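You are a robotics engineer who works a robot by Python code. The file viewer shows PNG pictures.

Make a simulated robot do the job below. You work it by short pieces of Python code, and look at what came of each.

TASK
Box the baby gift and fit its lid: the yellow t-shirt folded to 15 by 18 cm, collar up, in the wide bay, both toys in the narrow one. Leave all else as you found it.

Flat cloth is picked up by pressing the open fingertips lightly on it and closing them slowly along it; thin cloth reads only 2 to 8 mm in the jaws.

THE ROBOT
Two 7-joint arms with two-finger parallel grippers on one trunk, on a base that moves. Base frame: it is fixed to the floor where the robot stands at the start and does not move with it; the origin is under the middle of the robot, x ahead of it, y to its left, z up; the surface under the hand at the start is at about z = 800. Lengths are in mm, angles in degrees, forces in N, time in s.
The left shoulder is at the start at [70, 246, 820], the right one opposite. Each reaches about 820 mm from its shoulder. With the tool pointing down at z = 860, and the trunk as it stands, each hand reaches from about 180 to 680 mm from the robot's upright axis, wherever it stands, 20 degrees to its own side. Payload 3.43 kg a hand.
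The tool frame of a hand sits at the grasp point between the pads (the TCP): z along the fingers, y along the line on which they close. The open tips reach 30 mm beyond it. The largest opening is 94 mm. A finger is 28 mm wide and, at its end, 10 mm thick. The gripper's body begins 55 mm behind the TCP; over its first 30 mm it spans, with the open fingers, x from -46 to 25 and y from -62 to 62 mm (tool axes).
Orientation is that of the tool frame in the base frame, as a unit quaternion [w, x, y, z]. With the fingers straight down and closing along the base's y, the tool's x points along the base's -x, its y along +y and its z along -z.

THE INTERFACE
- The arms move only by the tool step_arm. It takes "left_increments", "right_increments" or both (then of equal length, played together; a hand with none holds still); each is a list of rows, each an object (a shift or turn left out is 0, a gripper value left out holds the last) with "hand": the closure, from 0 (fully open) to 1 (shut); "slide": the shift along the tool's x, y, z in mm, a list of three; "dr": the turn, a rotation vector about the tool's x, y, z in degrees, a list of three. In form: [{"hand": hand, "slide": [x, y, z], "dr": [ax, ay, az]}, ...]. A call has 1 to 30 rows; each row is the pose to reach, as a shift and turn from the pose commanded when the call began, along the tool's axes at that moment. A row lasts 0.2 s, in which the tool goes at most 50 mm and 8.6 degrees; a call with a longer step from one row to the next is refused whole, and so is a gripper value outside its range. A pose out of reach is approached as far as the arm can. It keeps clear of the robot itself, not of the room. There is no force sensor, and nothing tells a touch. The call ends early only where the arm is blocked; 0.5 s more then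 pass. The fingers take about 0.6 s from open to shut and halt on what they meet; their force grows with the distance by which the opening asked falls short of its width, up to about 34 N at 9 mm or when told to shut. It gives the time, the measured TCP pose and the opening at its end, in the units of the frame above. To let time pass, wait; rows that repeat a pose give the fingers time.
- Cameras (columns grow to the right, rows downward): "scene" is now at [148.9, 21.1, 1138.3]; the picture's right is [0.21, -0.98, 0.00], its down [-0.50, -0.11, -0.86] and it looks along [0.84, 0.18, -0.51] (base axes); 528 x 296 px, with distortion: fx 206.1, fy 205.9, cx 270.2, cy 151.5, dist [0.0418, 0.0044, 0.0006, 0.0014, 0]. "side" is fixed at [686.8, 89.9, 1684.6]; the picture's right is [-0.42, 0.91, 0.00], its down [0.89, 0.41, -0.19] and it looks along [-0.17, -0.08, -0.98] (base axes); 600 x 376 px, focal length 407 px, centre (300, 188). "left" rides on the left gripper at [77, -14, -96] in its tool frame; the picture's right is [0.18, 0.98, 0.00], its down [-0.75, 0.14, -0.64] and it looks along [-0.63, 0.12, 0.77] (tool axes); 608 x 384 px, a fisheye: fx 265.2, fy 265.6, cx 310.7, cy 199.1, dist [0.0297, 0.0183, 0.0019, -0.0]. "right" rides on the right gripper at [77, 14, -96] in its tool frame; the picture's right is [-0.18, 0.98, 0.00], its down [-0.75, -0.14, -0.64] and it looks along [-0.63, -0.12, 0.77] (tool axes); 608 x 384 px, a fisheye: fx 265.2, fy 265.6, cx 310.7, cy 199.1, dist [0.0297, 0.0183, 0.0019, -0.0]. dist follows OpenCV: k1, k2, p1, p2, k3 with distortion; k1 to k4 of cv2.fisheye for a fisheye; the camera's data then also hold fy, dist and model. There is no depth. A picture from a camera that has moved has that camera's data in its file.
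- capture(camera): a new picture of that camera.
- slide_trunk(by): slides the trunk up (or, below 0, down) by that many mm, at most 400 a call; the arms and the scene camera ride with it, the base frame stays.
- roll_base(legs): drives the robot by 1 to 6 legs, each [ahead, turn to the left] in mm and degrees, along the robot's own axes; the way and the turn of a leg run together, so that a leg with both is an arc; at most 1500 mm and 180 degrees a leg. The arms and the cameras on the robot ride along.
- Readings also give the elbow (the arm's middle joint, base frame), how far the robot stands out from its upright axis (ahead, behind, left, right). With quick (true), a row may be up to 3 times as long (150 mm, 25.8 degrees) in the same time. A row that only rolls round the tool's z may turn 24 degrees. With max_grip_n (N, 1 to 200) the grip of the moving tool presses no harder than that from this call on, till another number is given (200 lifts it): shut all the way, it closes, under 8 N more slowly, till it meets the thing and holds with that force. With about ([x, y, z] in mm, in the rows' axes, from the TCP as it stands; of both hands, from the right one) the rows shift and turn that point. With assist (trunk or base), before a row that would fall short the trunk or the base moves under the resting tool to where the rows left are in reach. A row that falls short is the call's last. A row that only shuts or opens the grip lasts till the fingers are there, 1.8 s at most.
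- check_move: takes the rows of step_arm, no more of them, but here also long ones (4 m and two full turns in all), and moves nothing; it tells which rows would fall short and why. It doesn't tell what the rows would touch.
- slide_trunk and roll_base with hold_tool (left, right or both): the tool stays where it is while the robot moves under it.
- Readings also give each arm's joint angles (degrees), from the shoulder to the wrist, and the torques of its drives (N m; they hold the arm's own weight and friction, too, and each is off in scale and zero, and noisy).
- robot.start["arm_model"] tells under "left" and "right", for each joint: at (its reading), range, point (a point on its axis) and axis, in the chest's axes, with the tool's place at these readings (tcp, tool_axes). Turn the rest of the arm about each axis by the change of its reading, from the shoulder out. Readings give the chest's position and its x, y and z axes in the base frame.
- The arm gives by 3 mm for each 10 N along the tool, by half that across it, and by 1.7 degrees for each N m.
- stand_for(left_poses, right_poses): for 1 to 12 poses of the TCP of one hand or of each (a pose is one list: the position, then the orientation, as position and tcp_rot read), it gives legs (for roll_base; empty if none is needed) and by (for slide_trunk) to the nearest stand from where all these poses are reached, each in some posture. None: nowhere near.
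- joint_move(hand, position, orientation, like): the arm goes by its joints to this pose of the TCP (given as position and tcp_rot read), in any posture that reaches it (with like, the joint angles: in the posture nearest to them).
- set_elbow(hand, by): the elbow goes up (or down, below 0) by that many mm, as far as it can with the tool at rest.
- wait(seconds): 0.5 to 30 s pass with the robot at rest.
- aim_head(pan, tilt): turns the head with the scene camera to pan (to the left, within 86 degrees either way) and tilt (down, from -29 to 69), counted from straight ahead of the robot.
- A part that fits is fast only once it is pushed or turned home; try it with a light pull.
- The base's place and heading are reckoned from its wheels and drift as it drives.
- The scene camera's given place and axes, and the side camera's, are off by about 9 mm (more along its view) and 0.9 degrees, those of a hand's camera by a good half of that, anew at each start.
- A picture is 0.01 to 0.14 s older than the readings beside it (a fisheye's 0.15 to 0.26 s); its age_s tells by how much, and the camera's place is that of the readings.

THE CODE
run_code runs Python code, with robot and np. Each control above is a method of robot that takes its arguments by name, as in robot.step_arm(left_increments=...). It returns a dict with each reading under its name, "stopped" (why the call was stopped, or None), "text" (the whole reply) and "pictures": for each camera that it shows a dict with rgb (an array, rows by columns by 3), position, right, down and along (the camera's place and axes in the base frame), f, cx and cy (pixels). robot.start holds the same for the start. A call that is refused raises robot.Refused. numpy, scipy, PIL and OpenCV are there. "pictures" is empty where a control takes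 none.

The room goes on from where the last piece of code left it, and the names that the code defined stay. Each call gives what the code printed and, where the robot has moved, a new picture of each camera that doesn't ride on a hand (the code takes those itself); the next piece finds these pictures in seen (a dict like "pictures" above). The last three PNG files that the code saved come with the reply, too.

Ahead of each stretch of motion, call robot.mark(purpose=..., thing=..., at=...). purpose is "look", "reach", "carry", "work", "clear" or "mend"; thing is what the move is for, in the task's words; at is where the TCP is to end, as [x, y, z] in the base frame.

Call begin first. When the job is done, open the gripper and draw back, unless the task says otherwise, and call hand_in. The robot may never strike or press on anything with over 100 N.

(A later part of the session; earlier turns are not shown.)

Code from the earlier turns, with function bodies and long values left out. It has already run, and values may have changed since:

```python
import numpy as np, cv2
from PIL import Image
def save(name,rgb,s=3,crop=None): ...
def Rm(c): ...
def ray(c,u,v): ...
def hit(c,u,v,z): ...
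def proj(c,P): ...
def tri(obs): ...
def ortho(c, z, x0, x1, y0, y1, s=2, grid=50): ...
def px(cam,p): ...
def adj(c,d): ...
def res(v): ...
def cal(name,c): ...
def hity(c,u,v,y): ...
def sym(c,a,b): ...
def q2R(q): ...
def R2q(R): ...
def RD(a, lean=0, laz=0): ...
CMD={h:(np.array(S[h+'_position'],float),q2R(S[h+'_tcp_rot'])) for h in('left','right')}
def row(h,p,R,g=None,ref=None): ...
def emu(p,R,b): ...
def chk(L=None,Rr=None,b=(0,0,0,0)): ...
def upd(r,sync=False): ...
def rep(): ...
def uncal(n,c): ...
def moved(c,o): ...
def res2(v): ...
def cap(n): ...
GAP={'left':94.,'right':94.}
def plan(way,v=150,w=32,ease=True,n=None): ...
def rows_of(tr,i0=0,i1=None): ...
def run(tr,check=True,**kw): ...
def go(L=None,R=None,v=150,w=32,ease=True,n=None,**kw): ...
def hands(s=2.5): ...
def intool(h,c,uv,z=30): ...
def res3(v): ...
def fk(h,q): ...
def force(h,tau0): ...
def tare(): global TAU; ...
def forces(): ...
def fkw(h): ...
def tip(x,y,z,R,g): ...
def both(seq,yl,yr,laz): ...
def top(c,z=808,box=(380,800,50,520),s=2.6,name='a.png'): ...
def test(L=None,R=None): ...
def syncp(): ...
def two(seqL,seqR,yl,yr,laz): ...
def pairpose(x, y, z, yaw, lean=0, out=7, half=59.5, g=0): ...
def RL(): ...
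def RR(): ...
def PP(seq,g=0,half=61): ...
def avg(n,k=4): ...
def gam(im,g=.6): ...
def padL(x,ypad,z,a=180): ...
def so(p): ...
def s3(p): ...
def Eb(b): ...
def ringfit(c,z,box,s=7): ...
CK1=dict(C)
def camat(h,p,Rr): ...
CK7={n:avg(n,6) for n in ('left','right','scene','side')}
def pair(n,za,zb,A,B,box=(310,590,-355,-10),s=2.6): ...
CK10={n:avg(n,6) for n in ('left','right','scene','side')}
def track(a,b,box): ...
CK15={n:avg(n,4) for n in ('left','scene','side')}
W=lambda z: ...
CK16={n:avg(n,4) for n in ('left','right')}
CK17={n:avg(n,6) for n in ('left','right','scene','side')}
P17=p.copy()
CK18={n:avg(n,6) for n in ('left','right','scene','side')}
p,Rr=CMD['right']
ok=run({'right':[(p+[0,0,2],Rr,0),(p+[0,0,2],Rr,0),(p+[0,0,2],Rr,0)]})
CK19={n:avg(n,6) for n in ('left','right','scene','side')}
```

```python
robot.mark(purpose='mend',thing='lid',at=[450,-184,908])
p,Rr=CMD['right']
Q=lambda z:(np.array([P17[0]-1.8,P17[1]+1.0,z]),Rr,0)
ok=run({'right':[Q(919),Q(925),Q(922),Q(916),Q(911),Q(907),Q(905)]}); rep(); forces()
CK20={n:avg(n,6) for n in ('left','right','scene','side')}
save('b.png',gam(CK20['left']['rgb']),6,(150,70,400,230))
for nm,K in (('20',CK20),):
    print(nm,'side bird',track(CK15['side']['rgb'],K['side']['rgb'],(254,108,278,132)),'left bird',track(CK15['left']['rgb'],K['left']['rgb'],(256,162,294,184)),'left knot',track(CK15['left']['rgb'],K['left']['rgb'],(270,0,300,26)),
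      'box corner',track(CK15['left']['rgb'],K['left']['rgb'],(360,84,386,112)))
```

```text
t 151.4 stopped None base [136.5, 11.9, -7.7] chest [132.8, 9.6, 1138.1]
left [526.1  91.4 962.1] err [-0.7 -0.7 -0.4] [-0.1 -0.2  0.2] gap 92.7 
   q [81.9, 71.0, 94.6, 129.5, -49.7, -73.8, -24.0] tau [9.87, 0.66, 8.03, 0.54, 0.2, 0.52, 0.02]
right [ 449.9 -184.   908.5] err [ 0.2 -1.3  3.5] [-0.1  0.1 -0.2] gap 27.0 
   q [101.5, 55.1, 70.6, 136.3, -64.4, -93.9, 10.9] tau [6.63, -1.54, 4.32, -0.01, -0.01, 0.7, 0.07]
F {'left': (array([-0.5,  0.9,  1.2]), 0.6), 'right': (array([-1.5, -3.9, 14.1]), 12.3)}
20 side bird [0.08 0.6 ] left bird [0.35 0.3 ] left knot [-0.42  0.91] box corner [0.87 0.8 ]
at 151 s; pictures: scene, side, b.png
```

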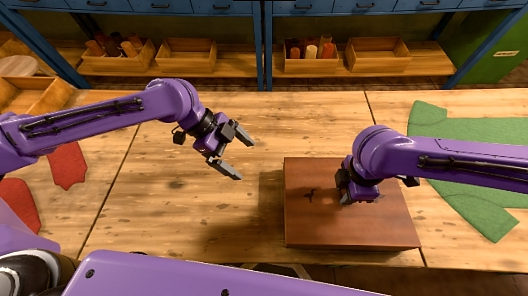

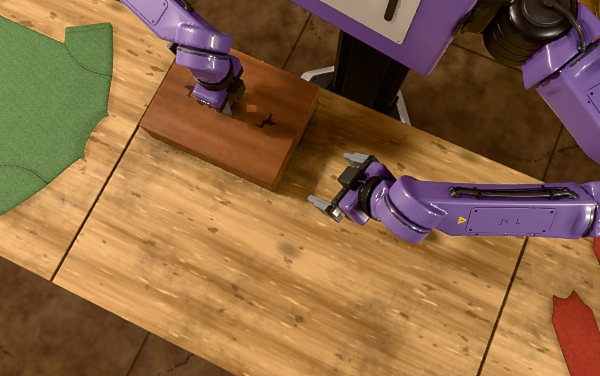

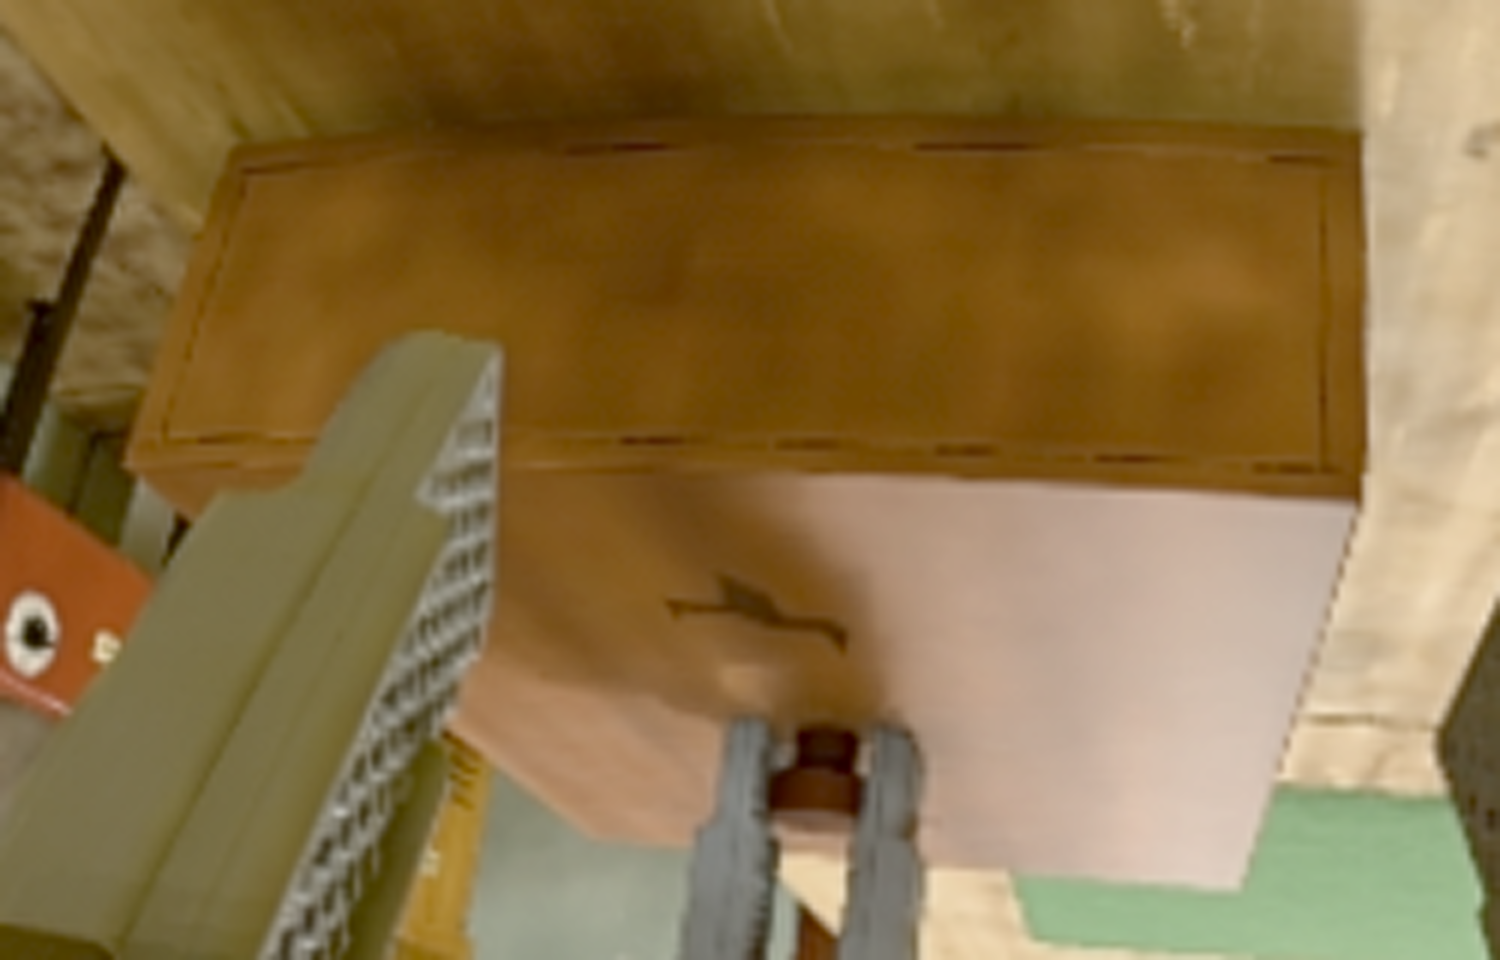

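```python
robot.mark(purpose='work',thing='lid',at=[450,-184,908])
ok=run({'right':[Q(899),Q(895),Q(895),Q(902),Q(906.5)]}); rep(); forces()
if ok:
    robot.mark(purpose='clear',thing='lid',at=[590,-330,1000])
    GAP['right']=27
    p,Rr=CMD['right']
    ok=run({'right':[(p,Rr,40),(p+[0,0,2],Rr,55)]}); rep()
    test(R=[(p+[4,-2,45],Rr,70),tip(520,-250,960,RD(275),85),tip(590,-330,970,RD(280),94)])
C=hands()
```

```text
t 152.8 stopped None base [136.5, 11.9, -7.7] chest [133.8, 9.7, 1140.6]
left [527.6  91.4 962.7] err [ 0.8 -0.7  0.2] [ 0.  -0.1  0.1] gap 92.7 
   q [81.8, 71.0, 94.5, 129.5, -49.9, -73.6, -24.1] tau [10.32, 1.07, 7.52, 0.9, 0.17, 0.52, 0.06]
right [ 449.9 -183.9  908.5] err [ 0.2 -1.2  2. ] [-0.2 -0.1 -0.2] gap 27.0 
   q [100.0, 55.4, 71.8, 136.6, -64.8, -94.7, 11.5] tau [7.11, -1.55, 6.18, 1.0, 0.14, 1.01, -0.05]
F {'left': (array([-0.4,  0.5,  1.1]), 0.7), 'right': (array([-0.9, -5.8,  9.6]), 7.9)}
STOP time: 154.0
left_position: [527.4, 91.6, 962.4]
left_tcp_rot: [0.185, 0.754, 0.584, -0.237]
left_finger_gap: 92.7
left_joint angles: [81.7, 71.0, 94.4, 129.5, -50.0, -73.5, -24.1]
left_joint torques: [11.11, 0.7, 7.72, 0.47, 0.3, 0.41, 0.07]
left_elbow: [392.4, 492.9, 1125.7]
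right_position: [450.5, -182.8, 908.5]
right_tcp_rot: [0.001, 0.707, -0.707, 0.0]
right_finger_gap: 47.6
right_joint angles: [100.0, 55.4, 71.7, 136.6, -64.8, -94.6, 11.4]
right_joint torques: [9.46, 0.24, 7.68, 0.32, -0.07, -0.17, 0.05]
right_elbow: [326.6, -489.3, 1167.2]
right joints allow a turn about the tool's z of: [260.0, -190.0]
trunk travel left (down, up): [-721.0, 119.0]
robot x, y, heading: [136.5, 11.9, -7.7]
stands out: [448.0, 272.0, 577.0, 538.0]
chest position: [133.9, 10.2, 1140.9]
chest axes: [[0.9913, -0.1317, -0.0001], [0.1317, 0.9913, -0.0001], [0.0001, 0.0001, 1.0]]
head pan, tilt: [8.1, 58.1]
stopped in row 2 (right hand): the arm was blocked; the commanded pose is now the measured one
t 154.0 stopped stopped in row 2 (right hand): the arm was blocked; the commanded pose is now the measured one base [136.5, 11.9, -7.7] chest [133.9, 10.2, 1140.9]
left [527.4  91.6 962.4] err [0. 0. 0.] [0. 0. 0.] gap 92.7 
   q [81.7, 71.0, 94.4, 129.5, -50.0, -73.5, -24.1] tau [11.11, 0.7, 7.72, 0.47, 0.3, 0.41, 0.07]
right [ 450.5 -182.8  908.5] err [0. 0. 0.] [0. 0. 0.] gap 47.6 
   q [100.0, 55.4, 71.7, 136.6, -64.8, -94.6, 11.4] tau [9.46, 0.24, 7.68, 0.32, -0.07, -0.17, 0.05]
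every row is in reach
at 154 s; pictures: scene, side, l.png, r.png
```

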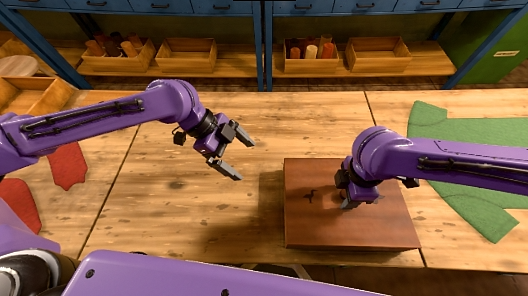

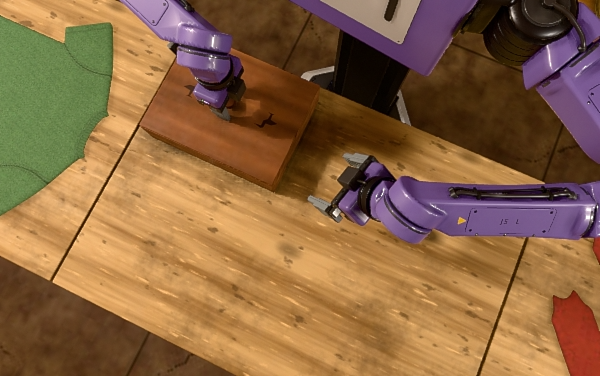

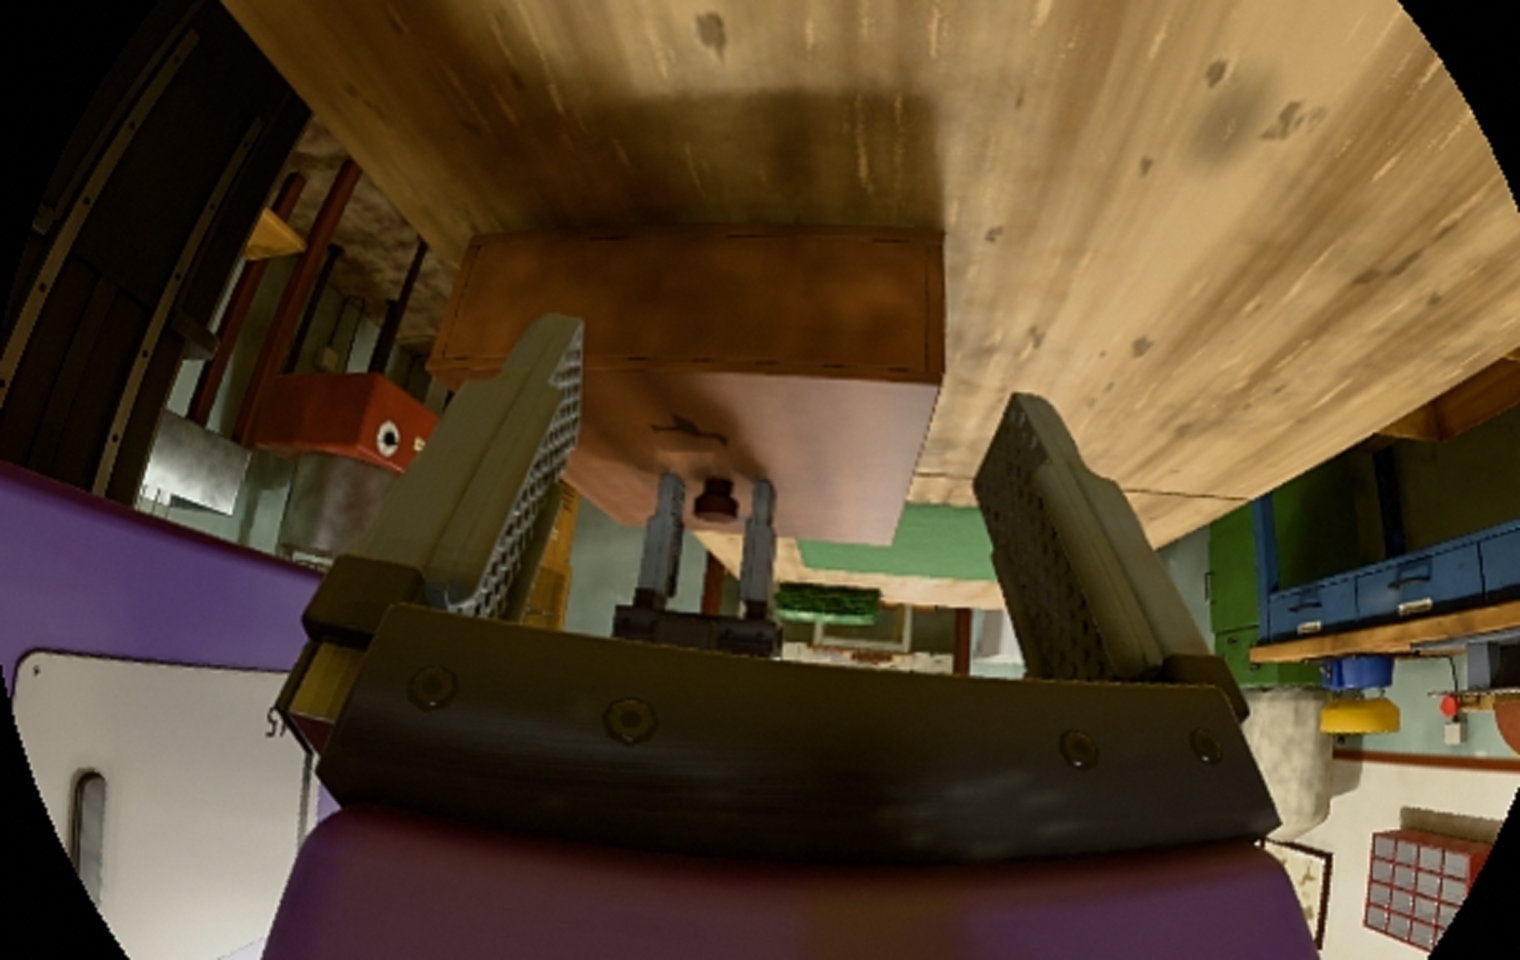

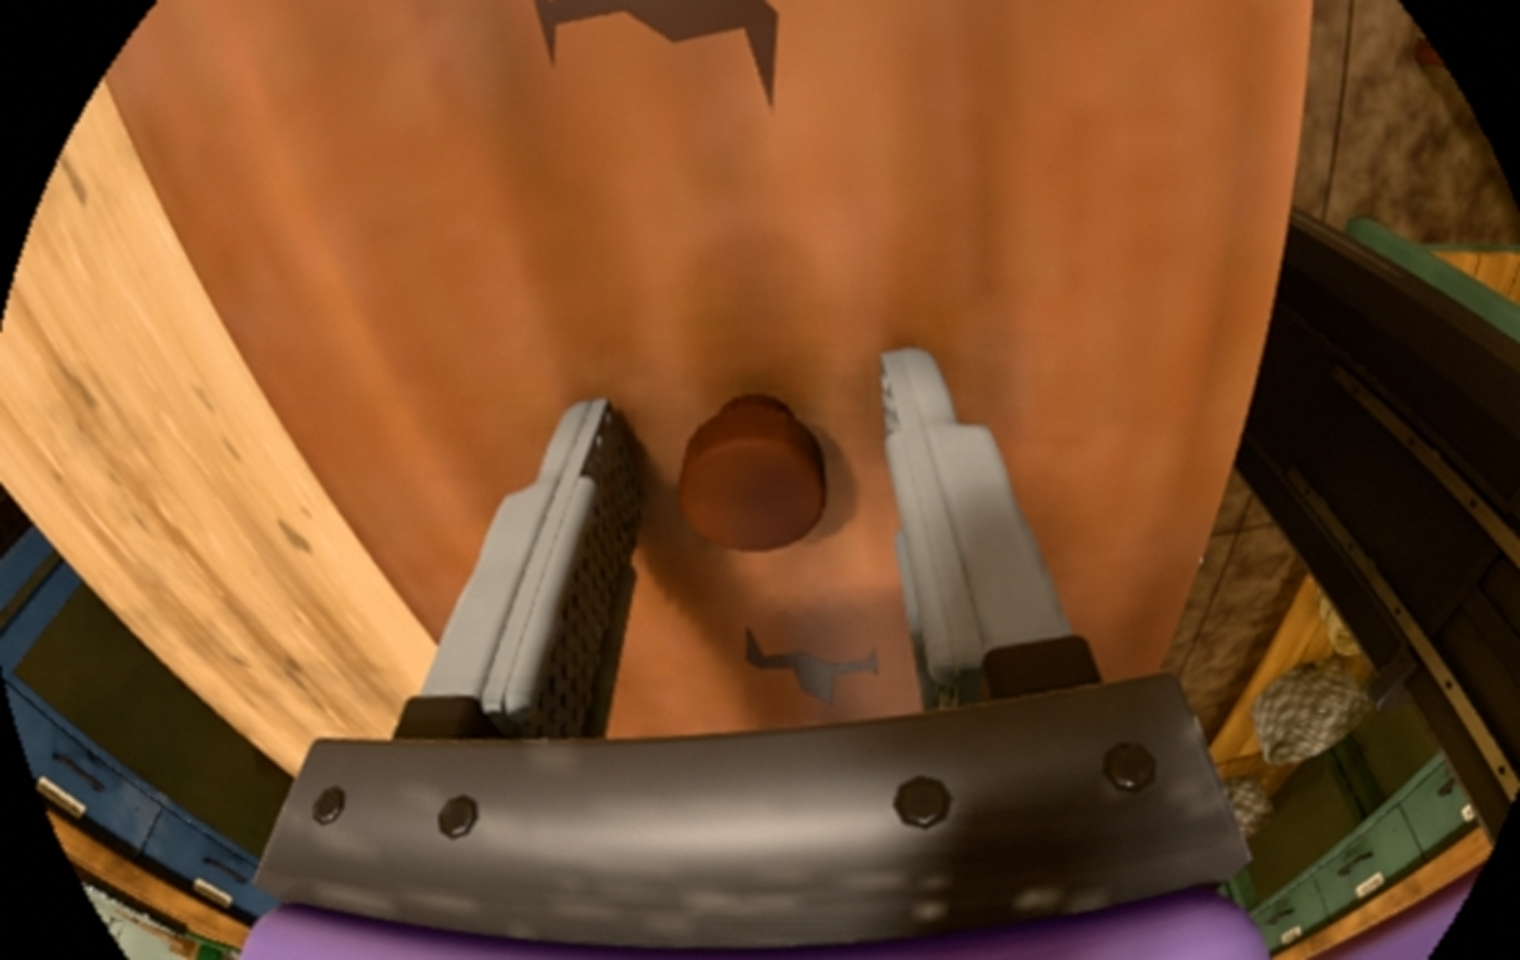

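```python
GAP['right']=52
p,Rr=CMD['right']
robot.mark(purpose='clear',thing='lid',at=[620,-370,1000])
go(R=[(p+[2,0,14],Rr,55),(p+[10,-4,48],Rr,72),tip(530,-265,958,RD(275),88),tip(620,-370,970,RD(280),94)],v=170)
CF={n:avg(n,6) for n in ('left','right','scene','side')}
save('a.png',gam(CF['left']['rgb']),6,(150,70,400,230))
save('s.png',CF['side']['rgb'],3)
save('c.png',CF['scene']['rgb'],3)
```

```text
t 156.6 stopped None base [136.5, 11.9, -7.7] chest [133.8, 10.2, 1139.9]
left [527.4  91.7 962.4] err [0.  0.1 0. ] [0. 0. 0.] gap 92.7 
   q [81.7, 71.0, 94.4, 129.5, -50.1, -73.5, -24.1] tau [9.71, 0.21, 8.01, 0.26, 0.35, 0.43, 0.04]
right [ 619.2 -373.9 1002.7] err [-0.8 -3.9  2.7] [ 0.1 -0.1  0.1] gap 93.9 
   q [105.1, 59.4, 78.9, 94.2, -45.9, -111.4, -37.2] tau [12.49, -1.99, 9.84, -1.79, -0.05, 0.02, -0.04]
at 157 s; pictures: scene, side, a.png, s.png, c.png
```

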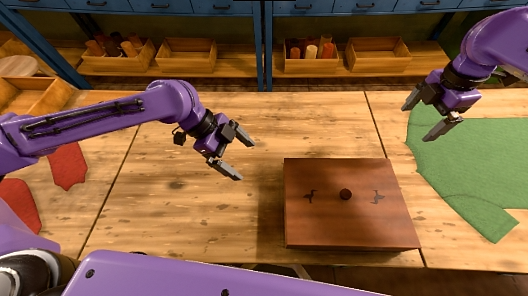

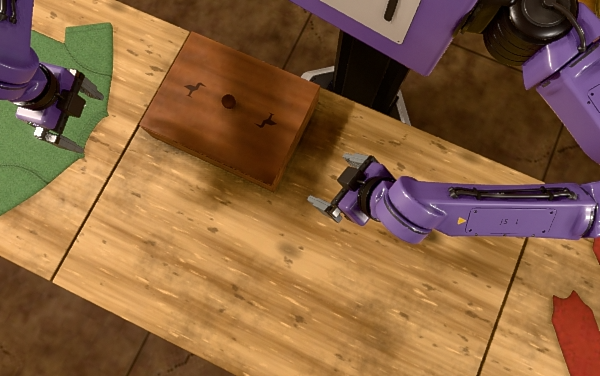

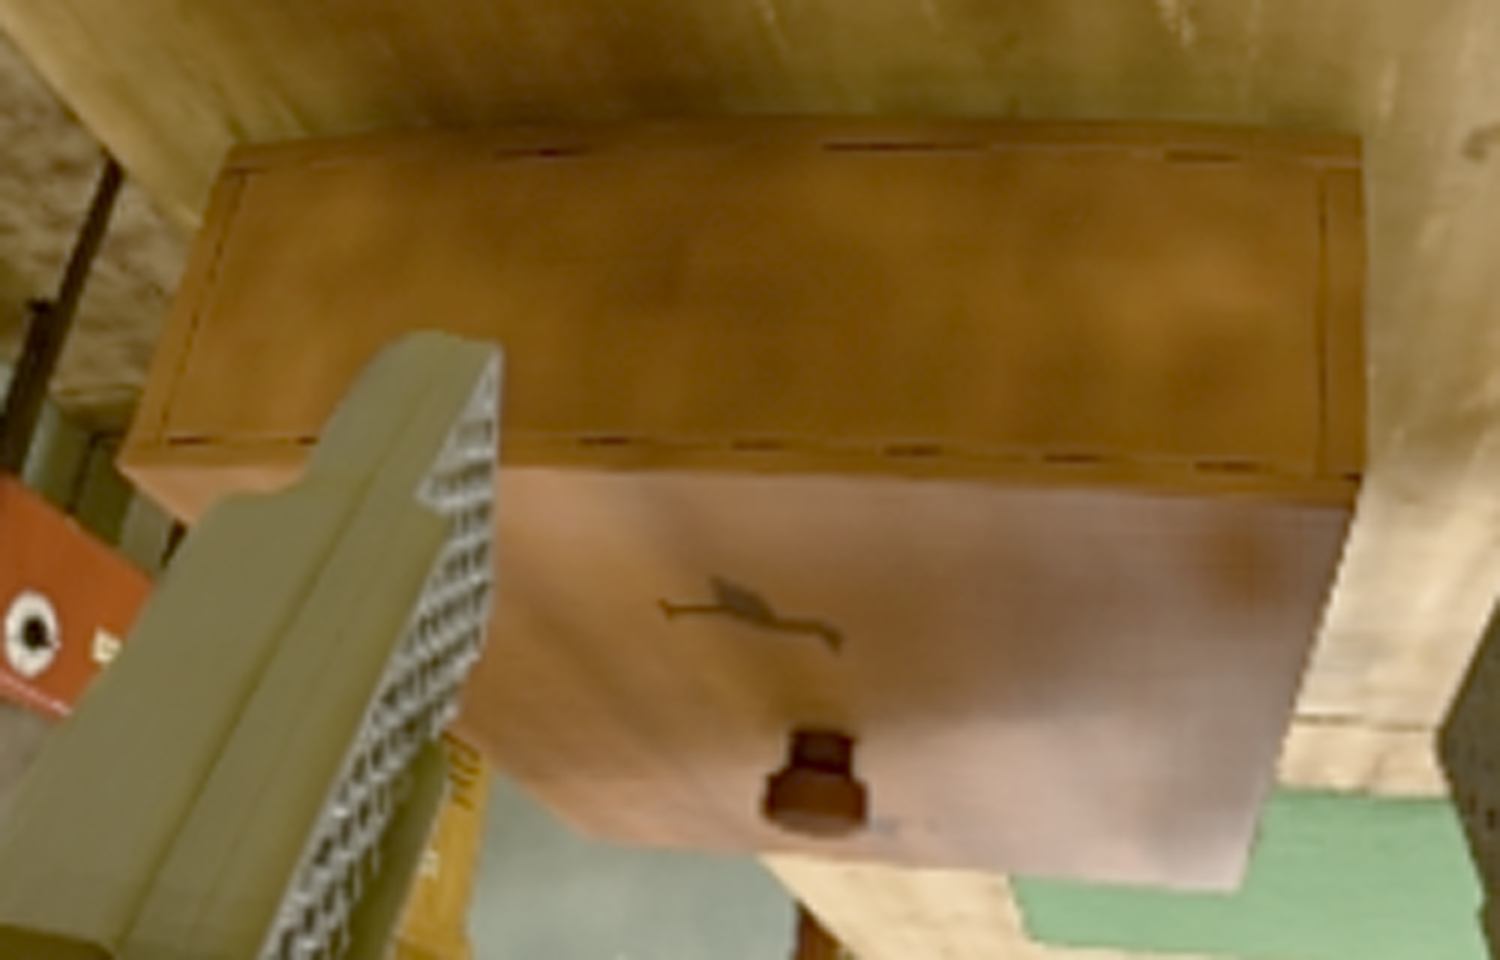

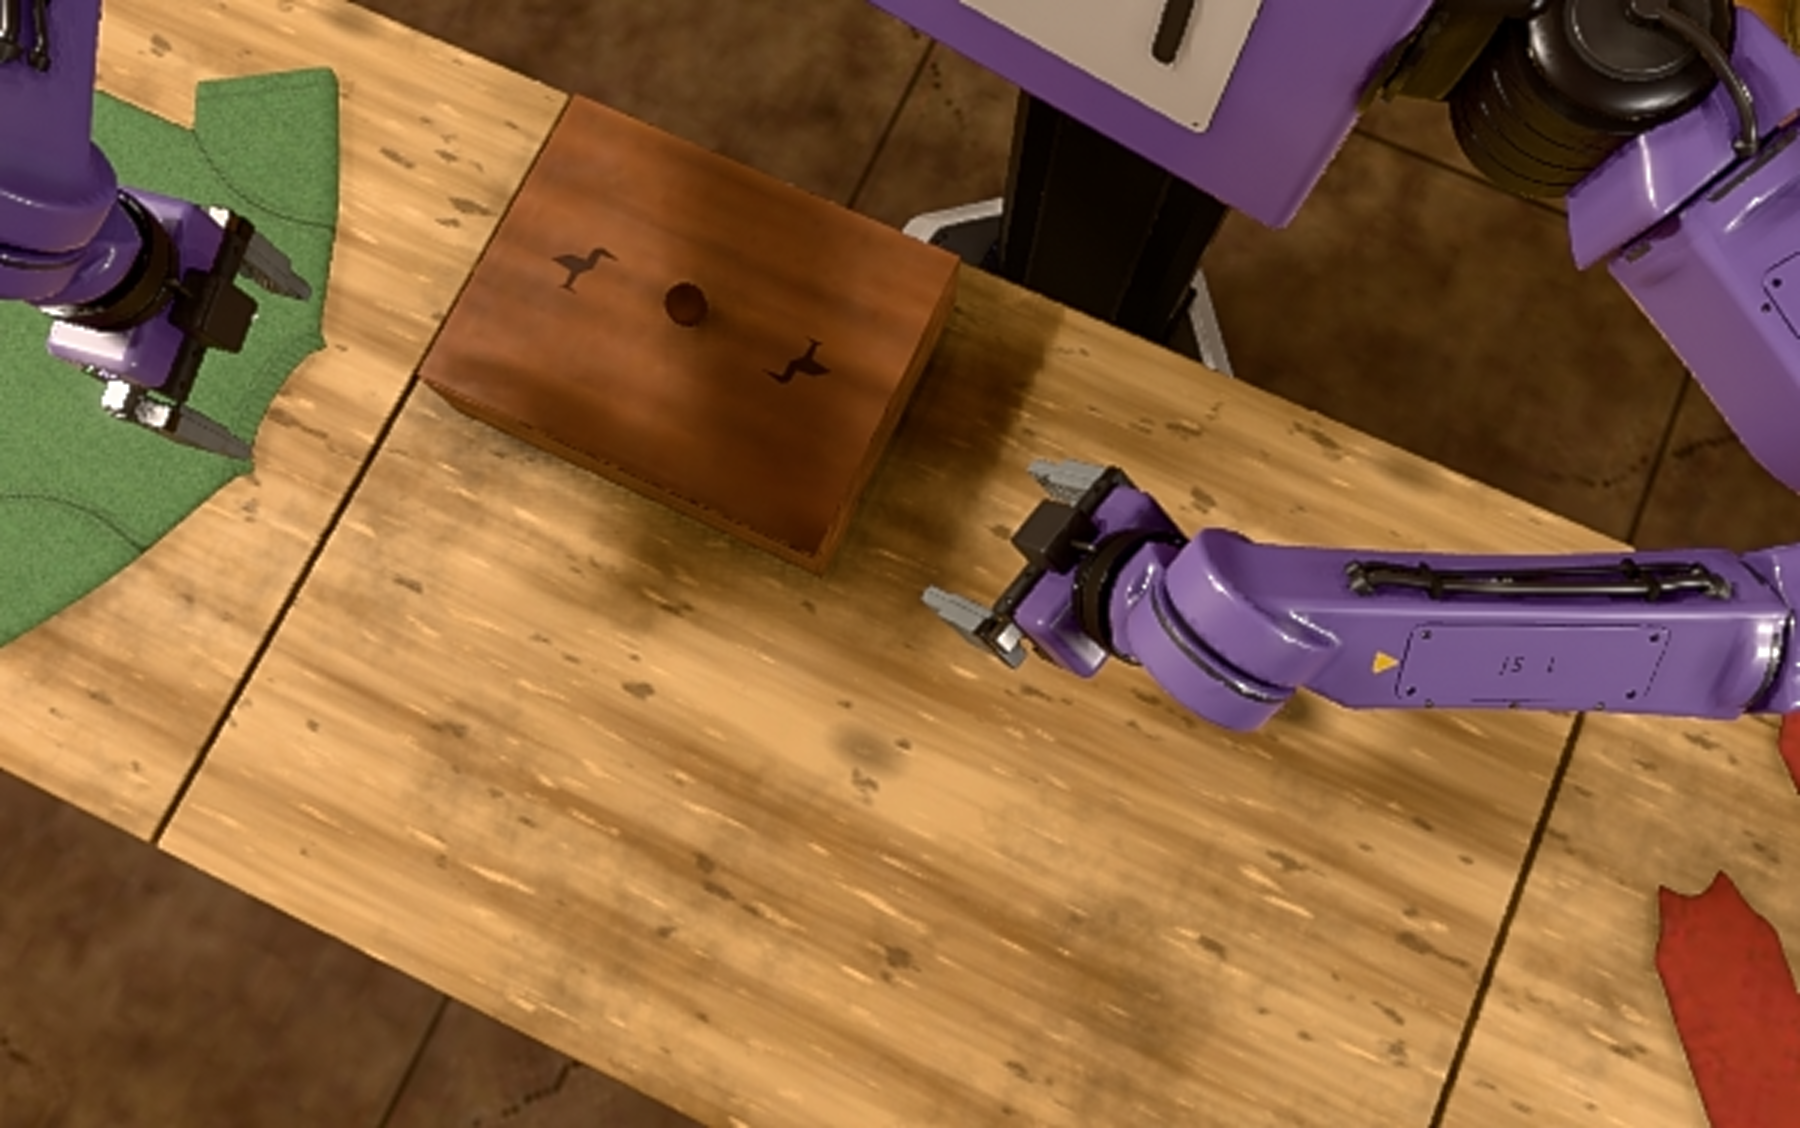

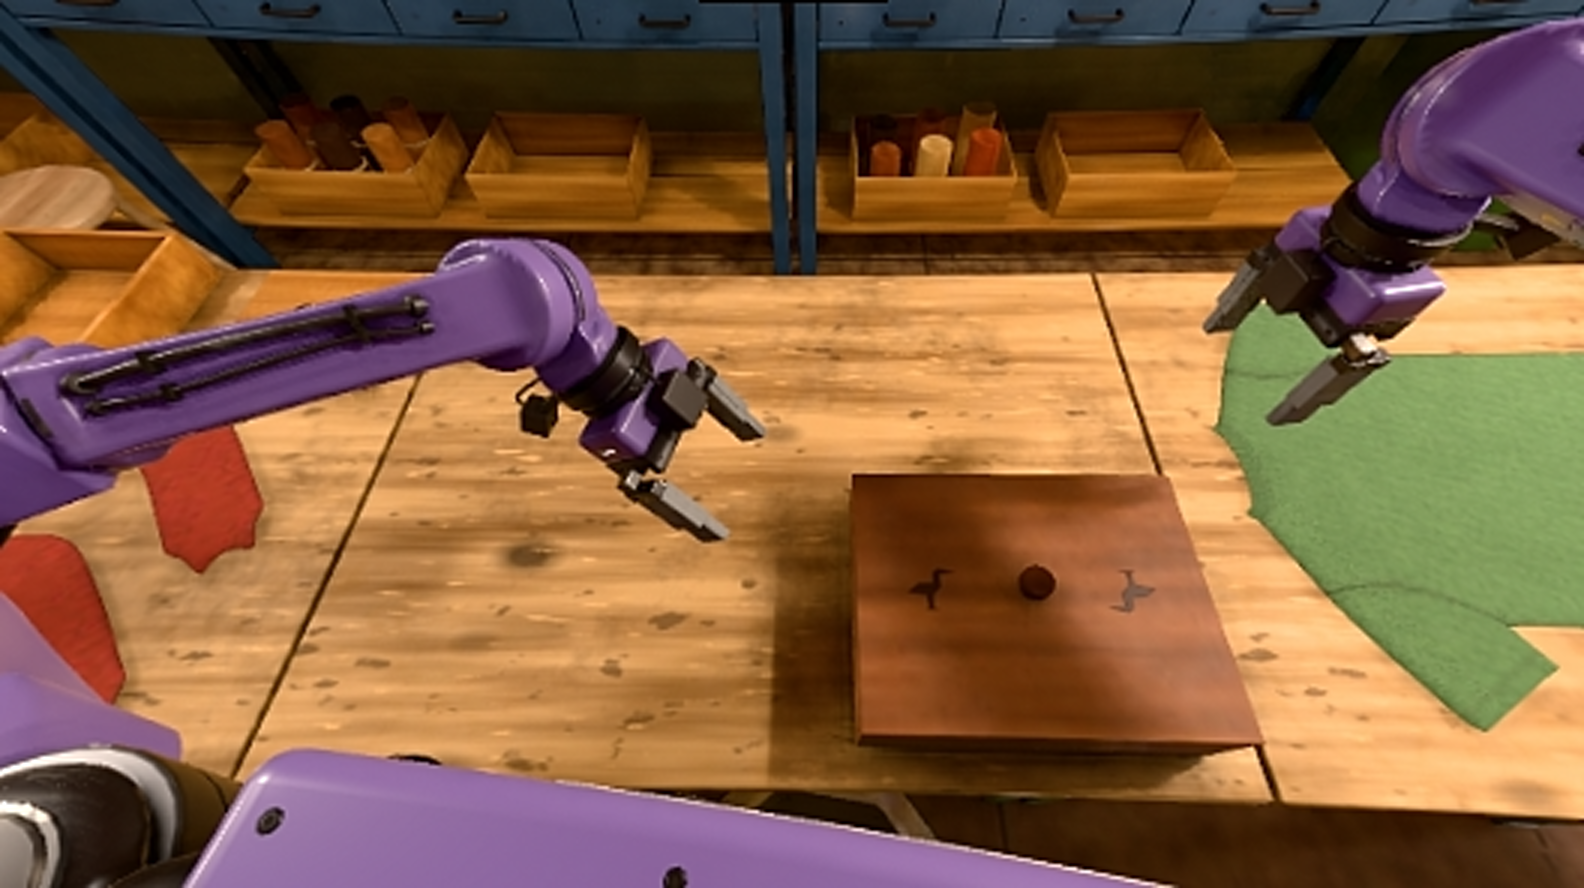

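```python
save('r.png',gam(CF['right']['rgb']),2.5)
Image.fromarray(pair('side',872.5,878,CK1,CF)).save('d.png')
Image.fromarray(pair('scene',872.5,878,CK7,CF)).save('b.png')
```

```text
at 157 s; pictures: r.png, d.png, b.png
```

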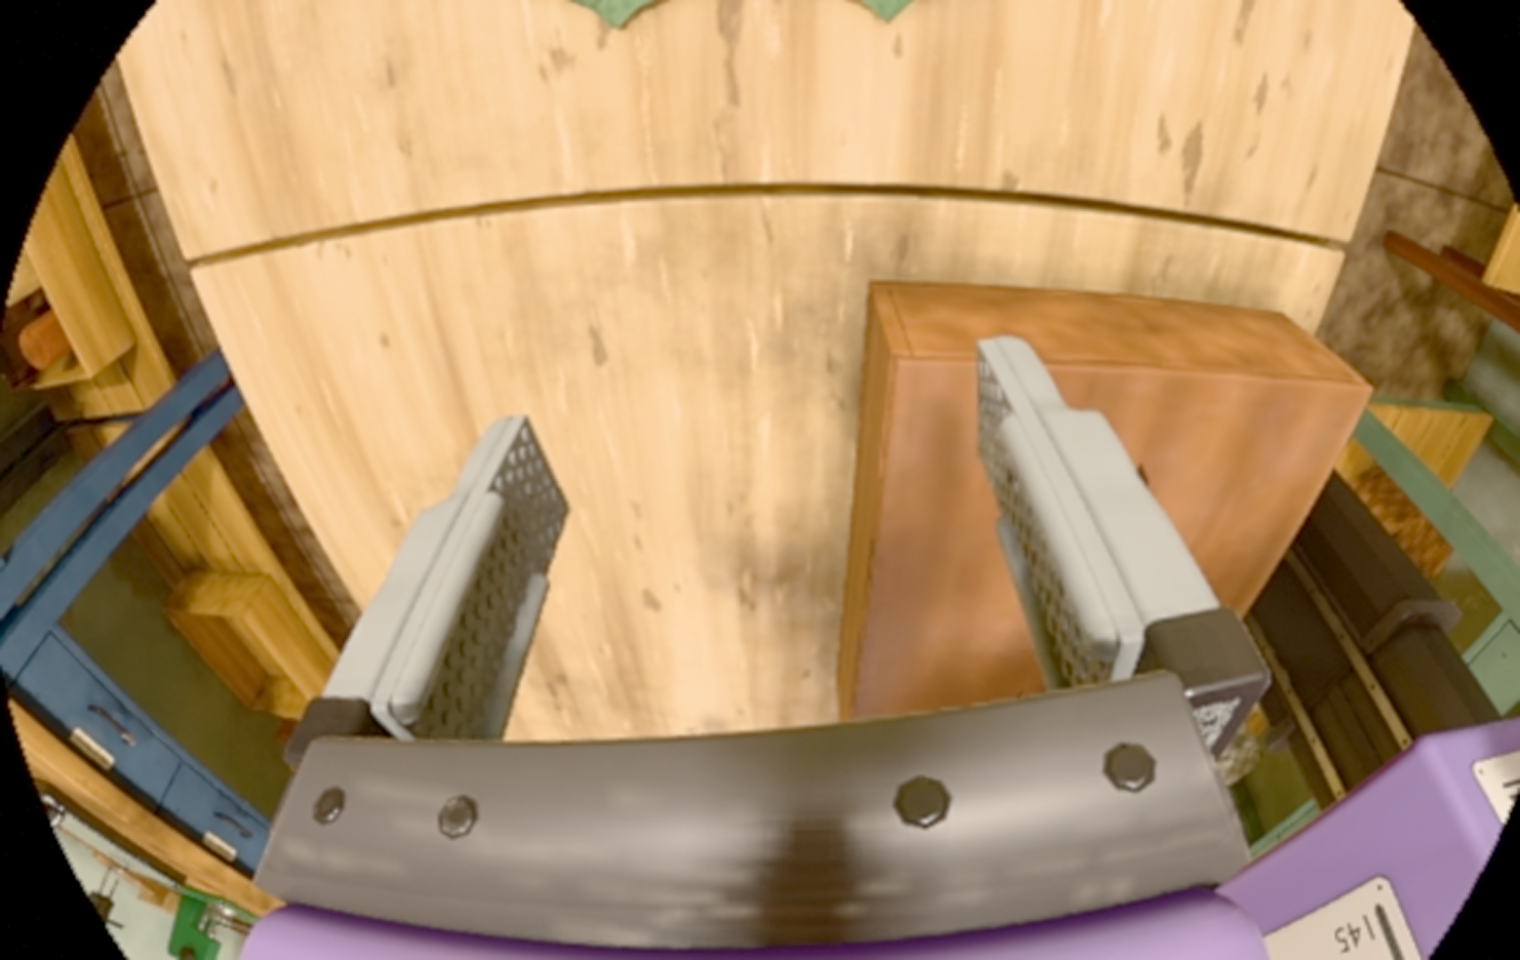

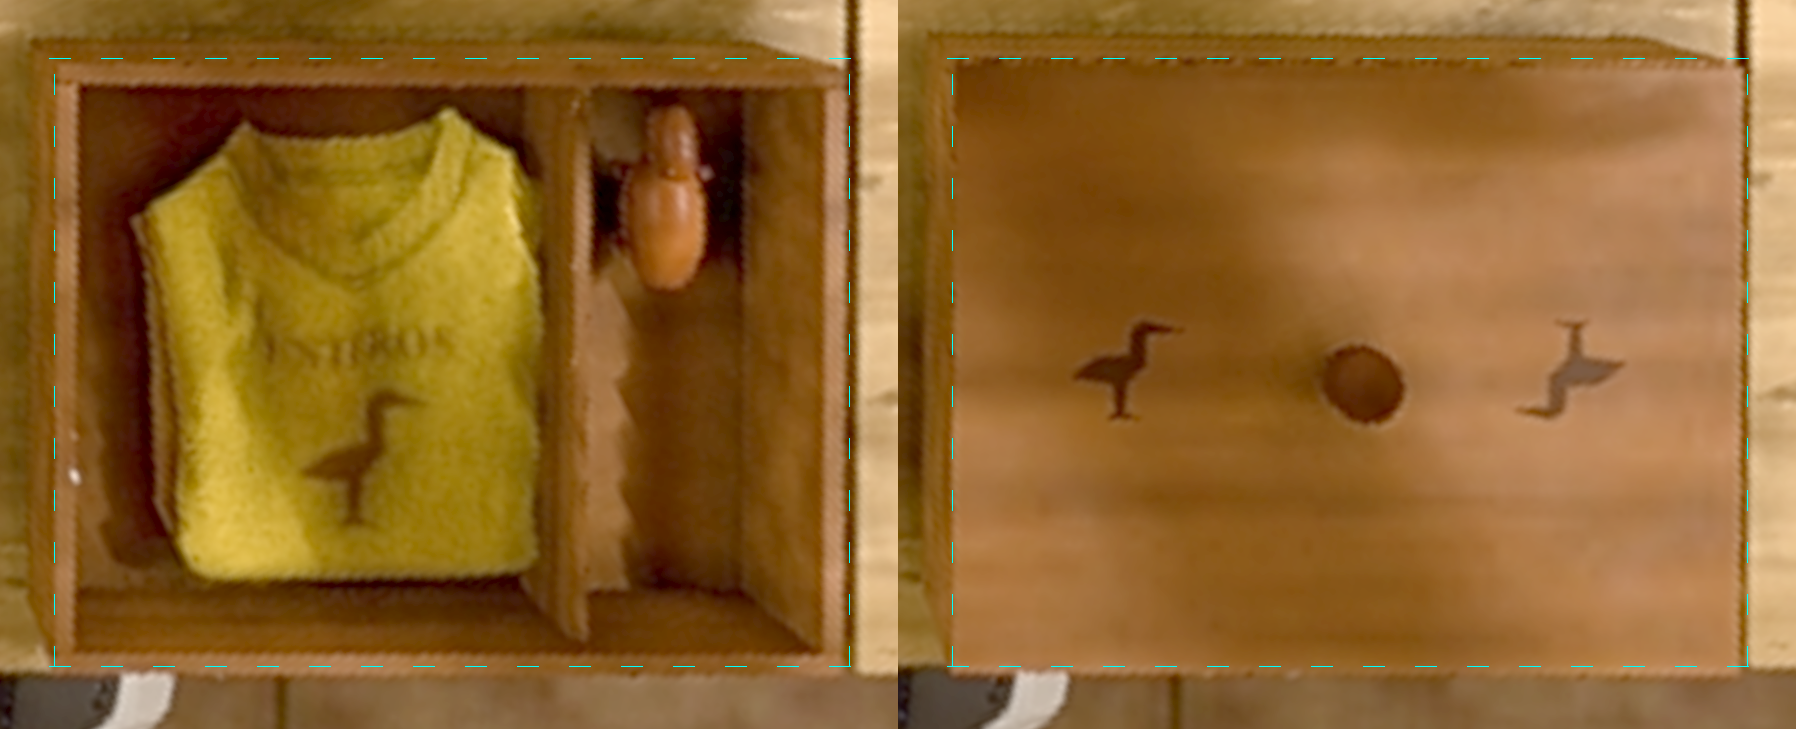

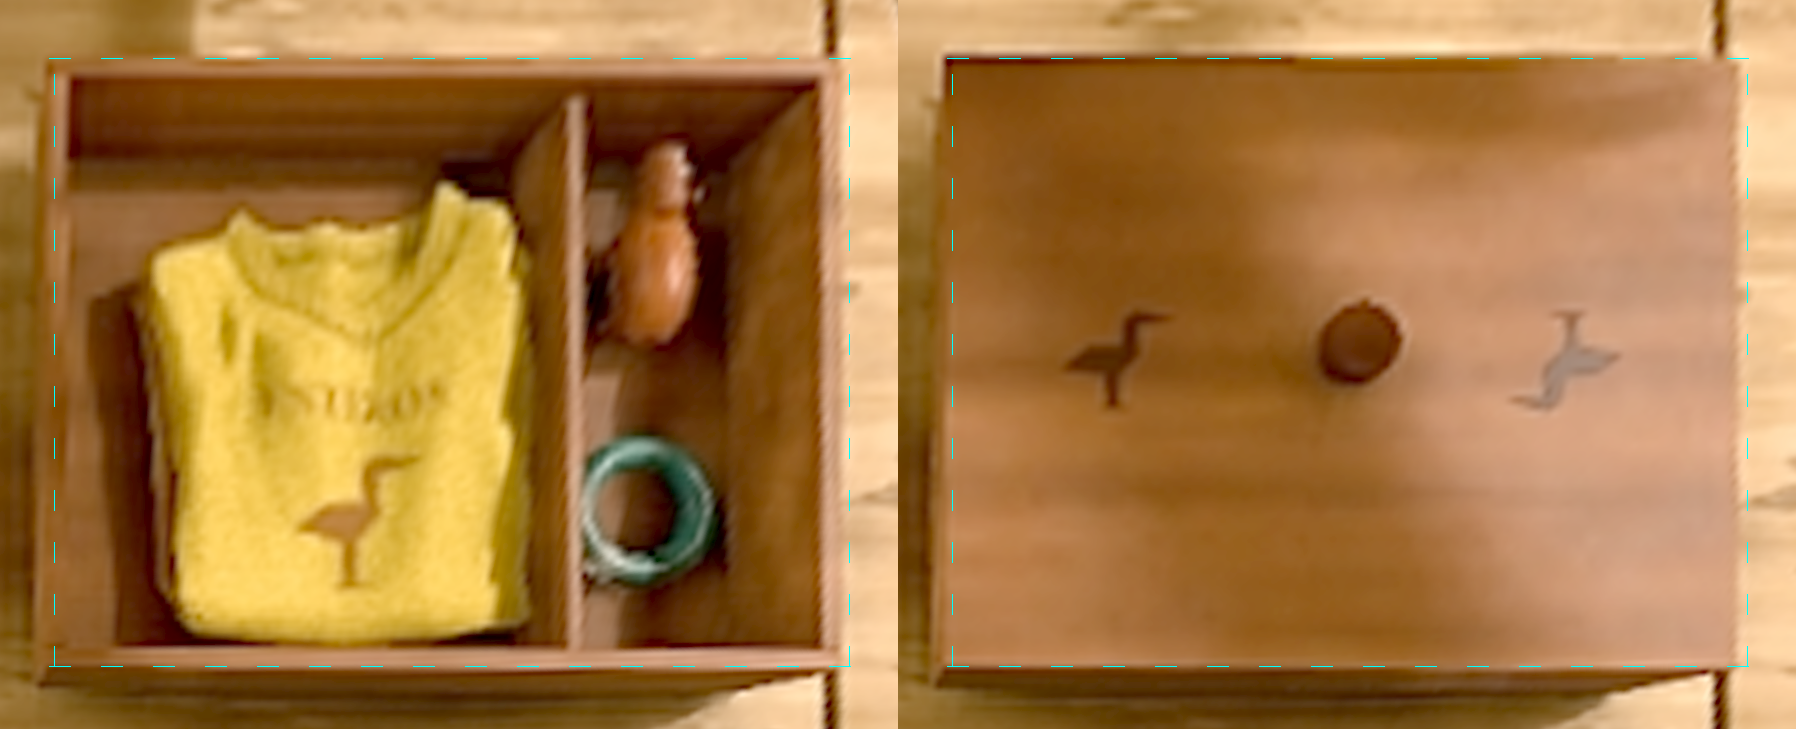

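Request:
hand_in()

```text
Handed in.
```

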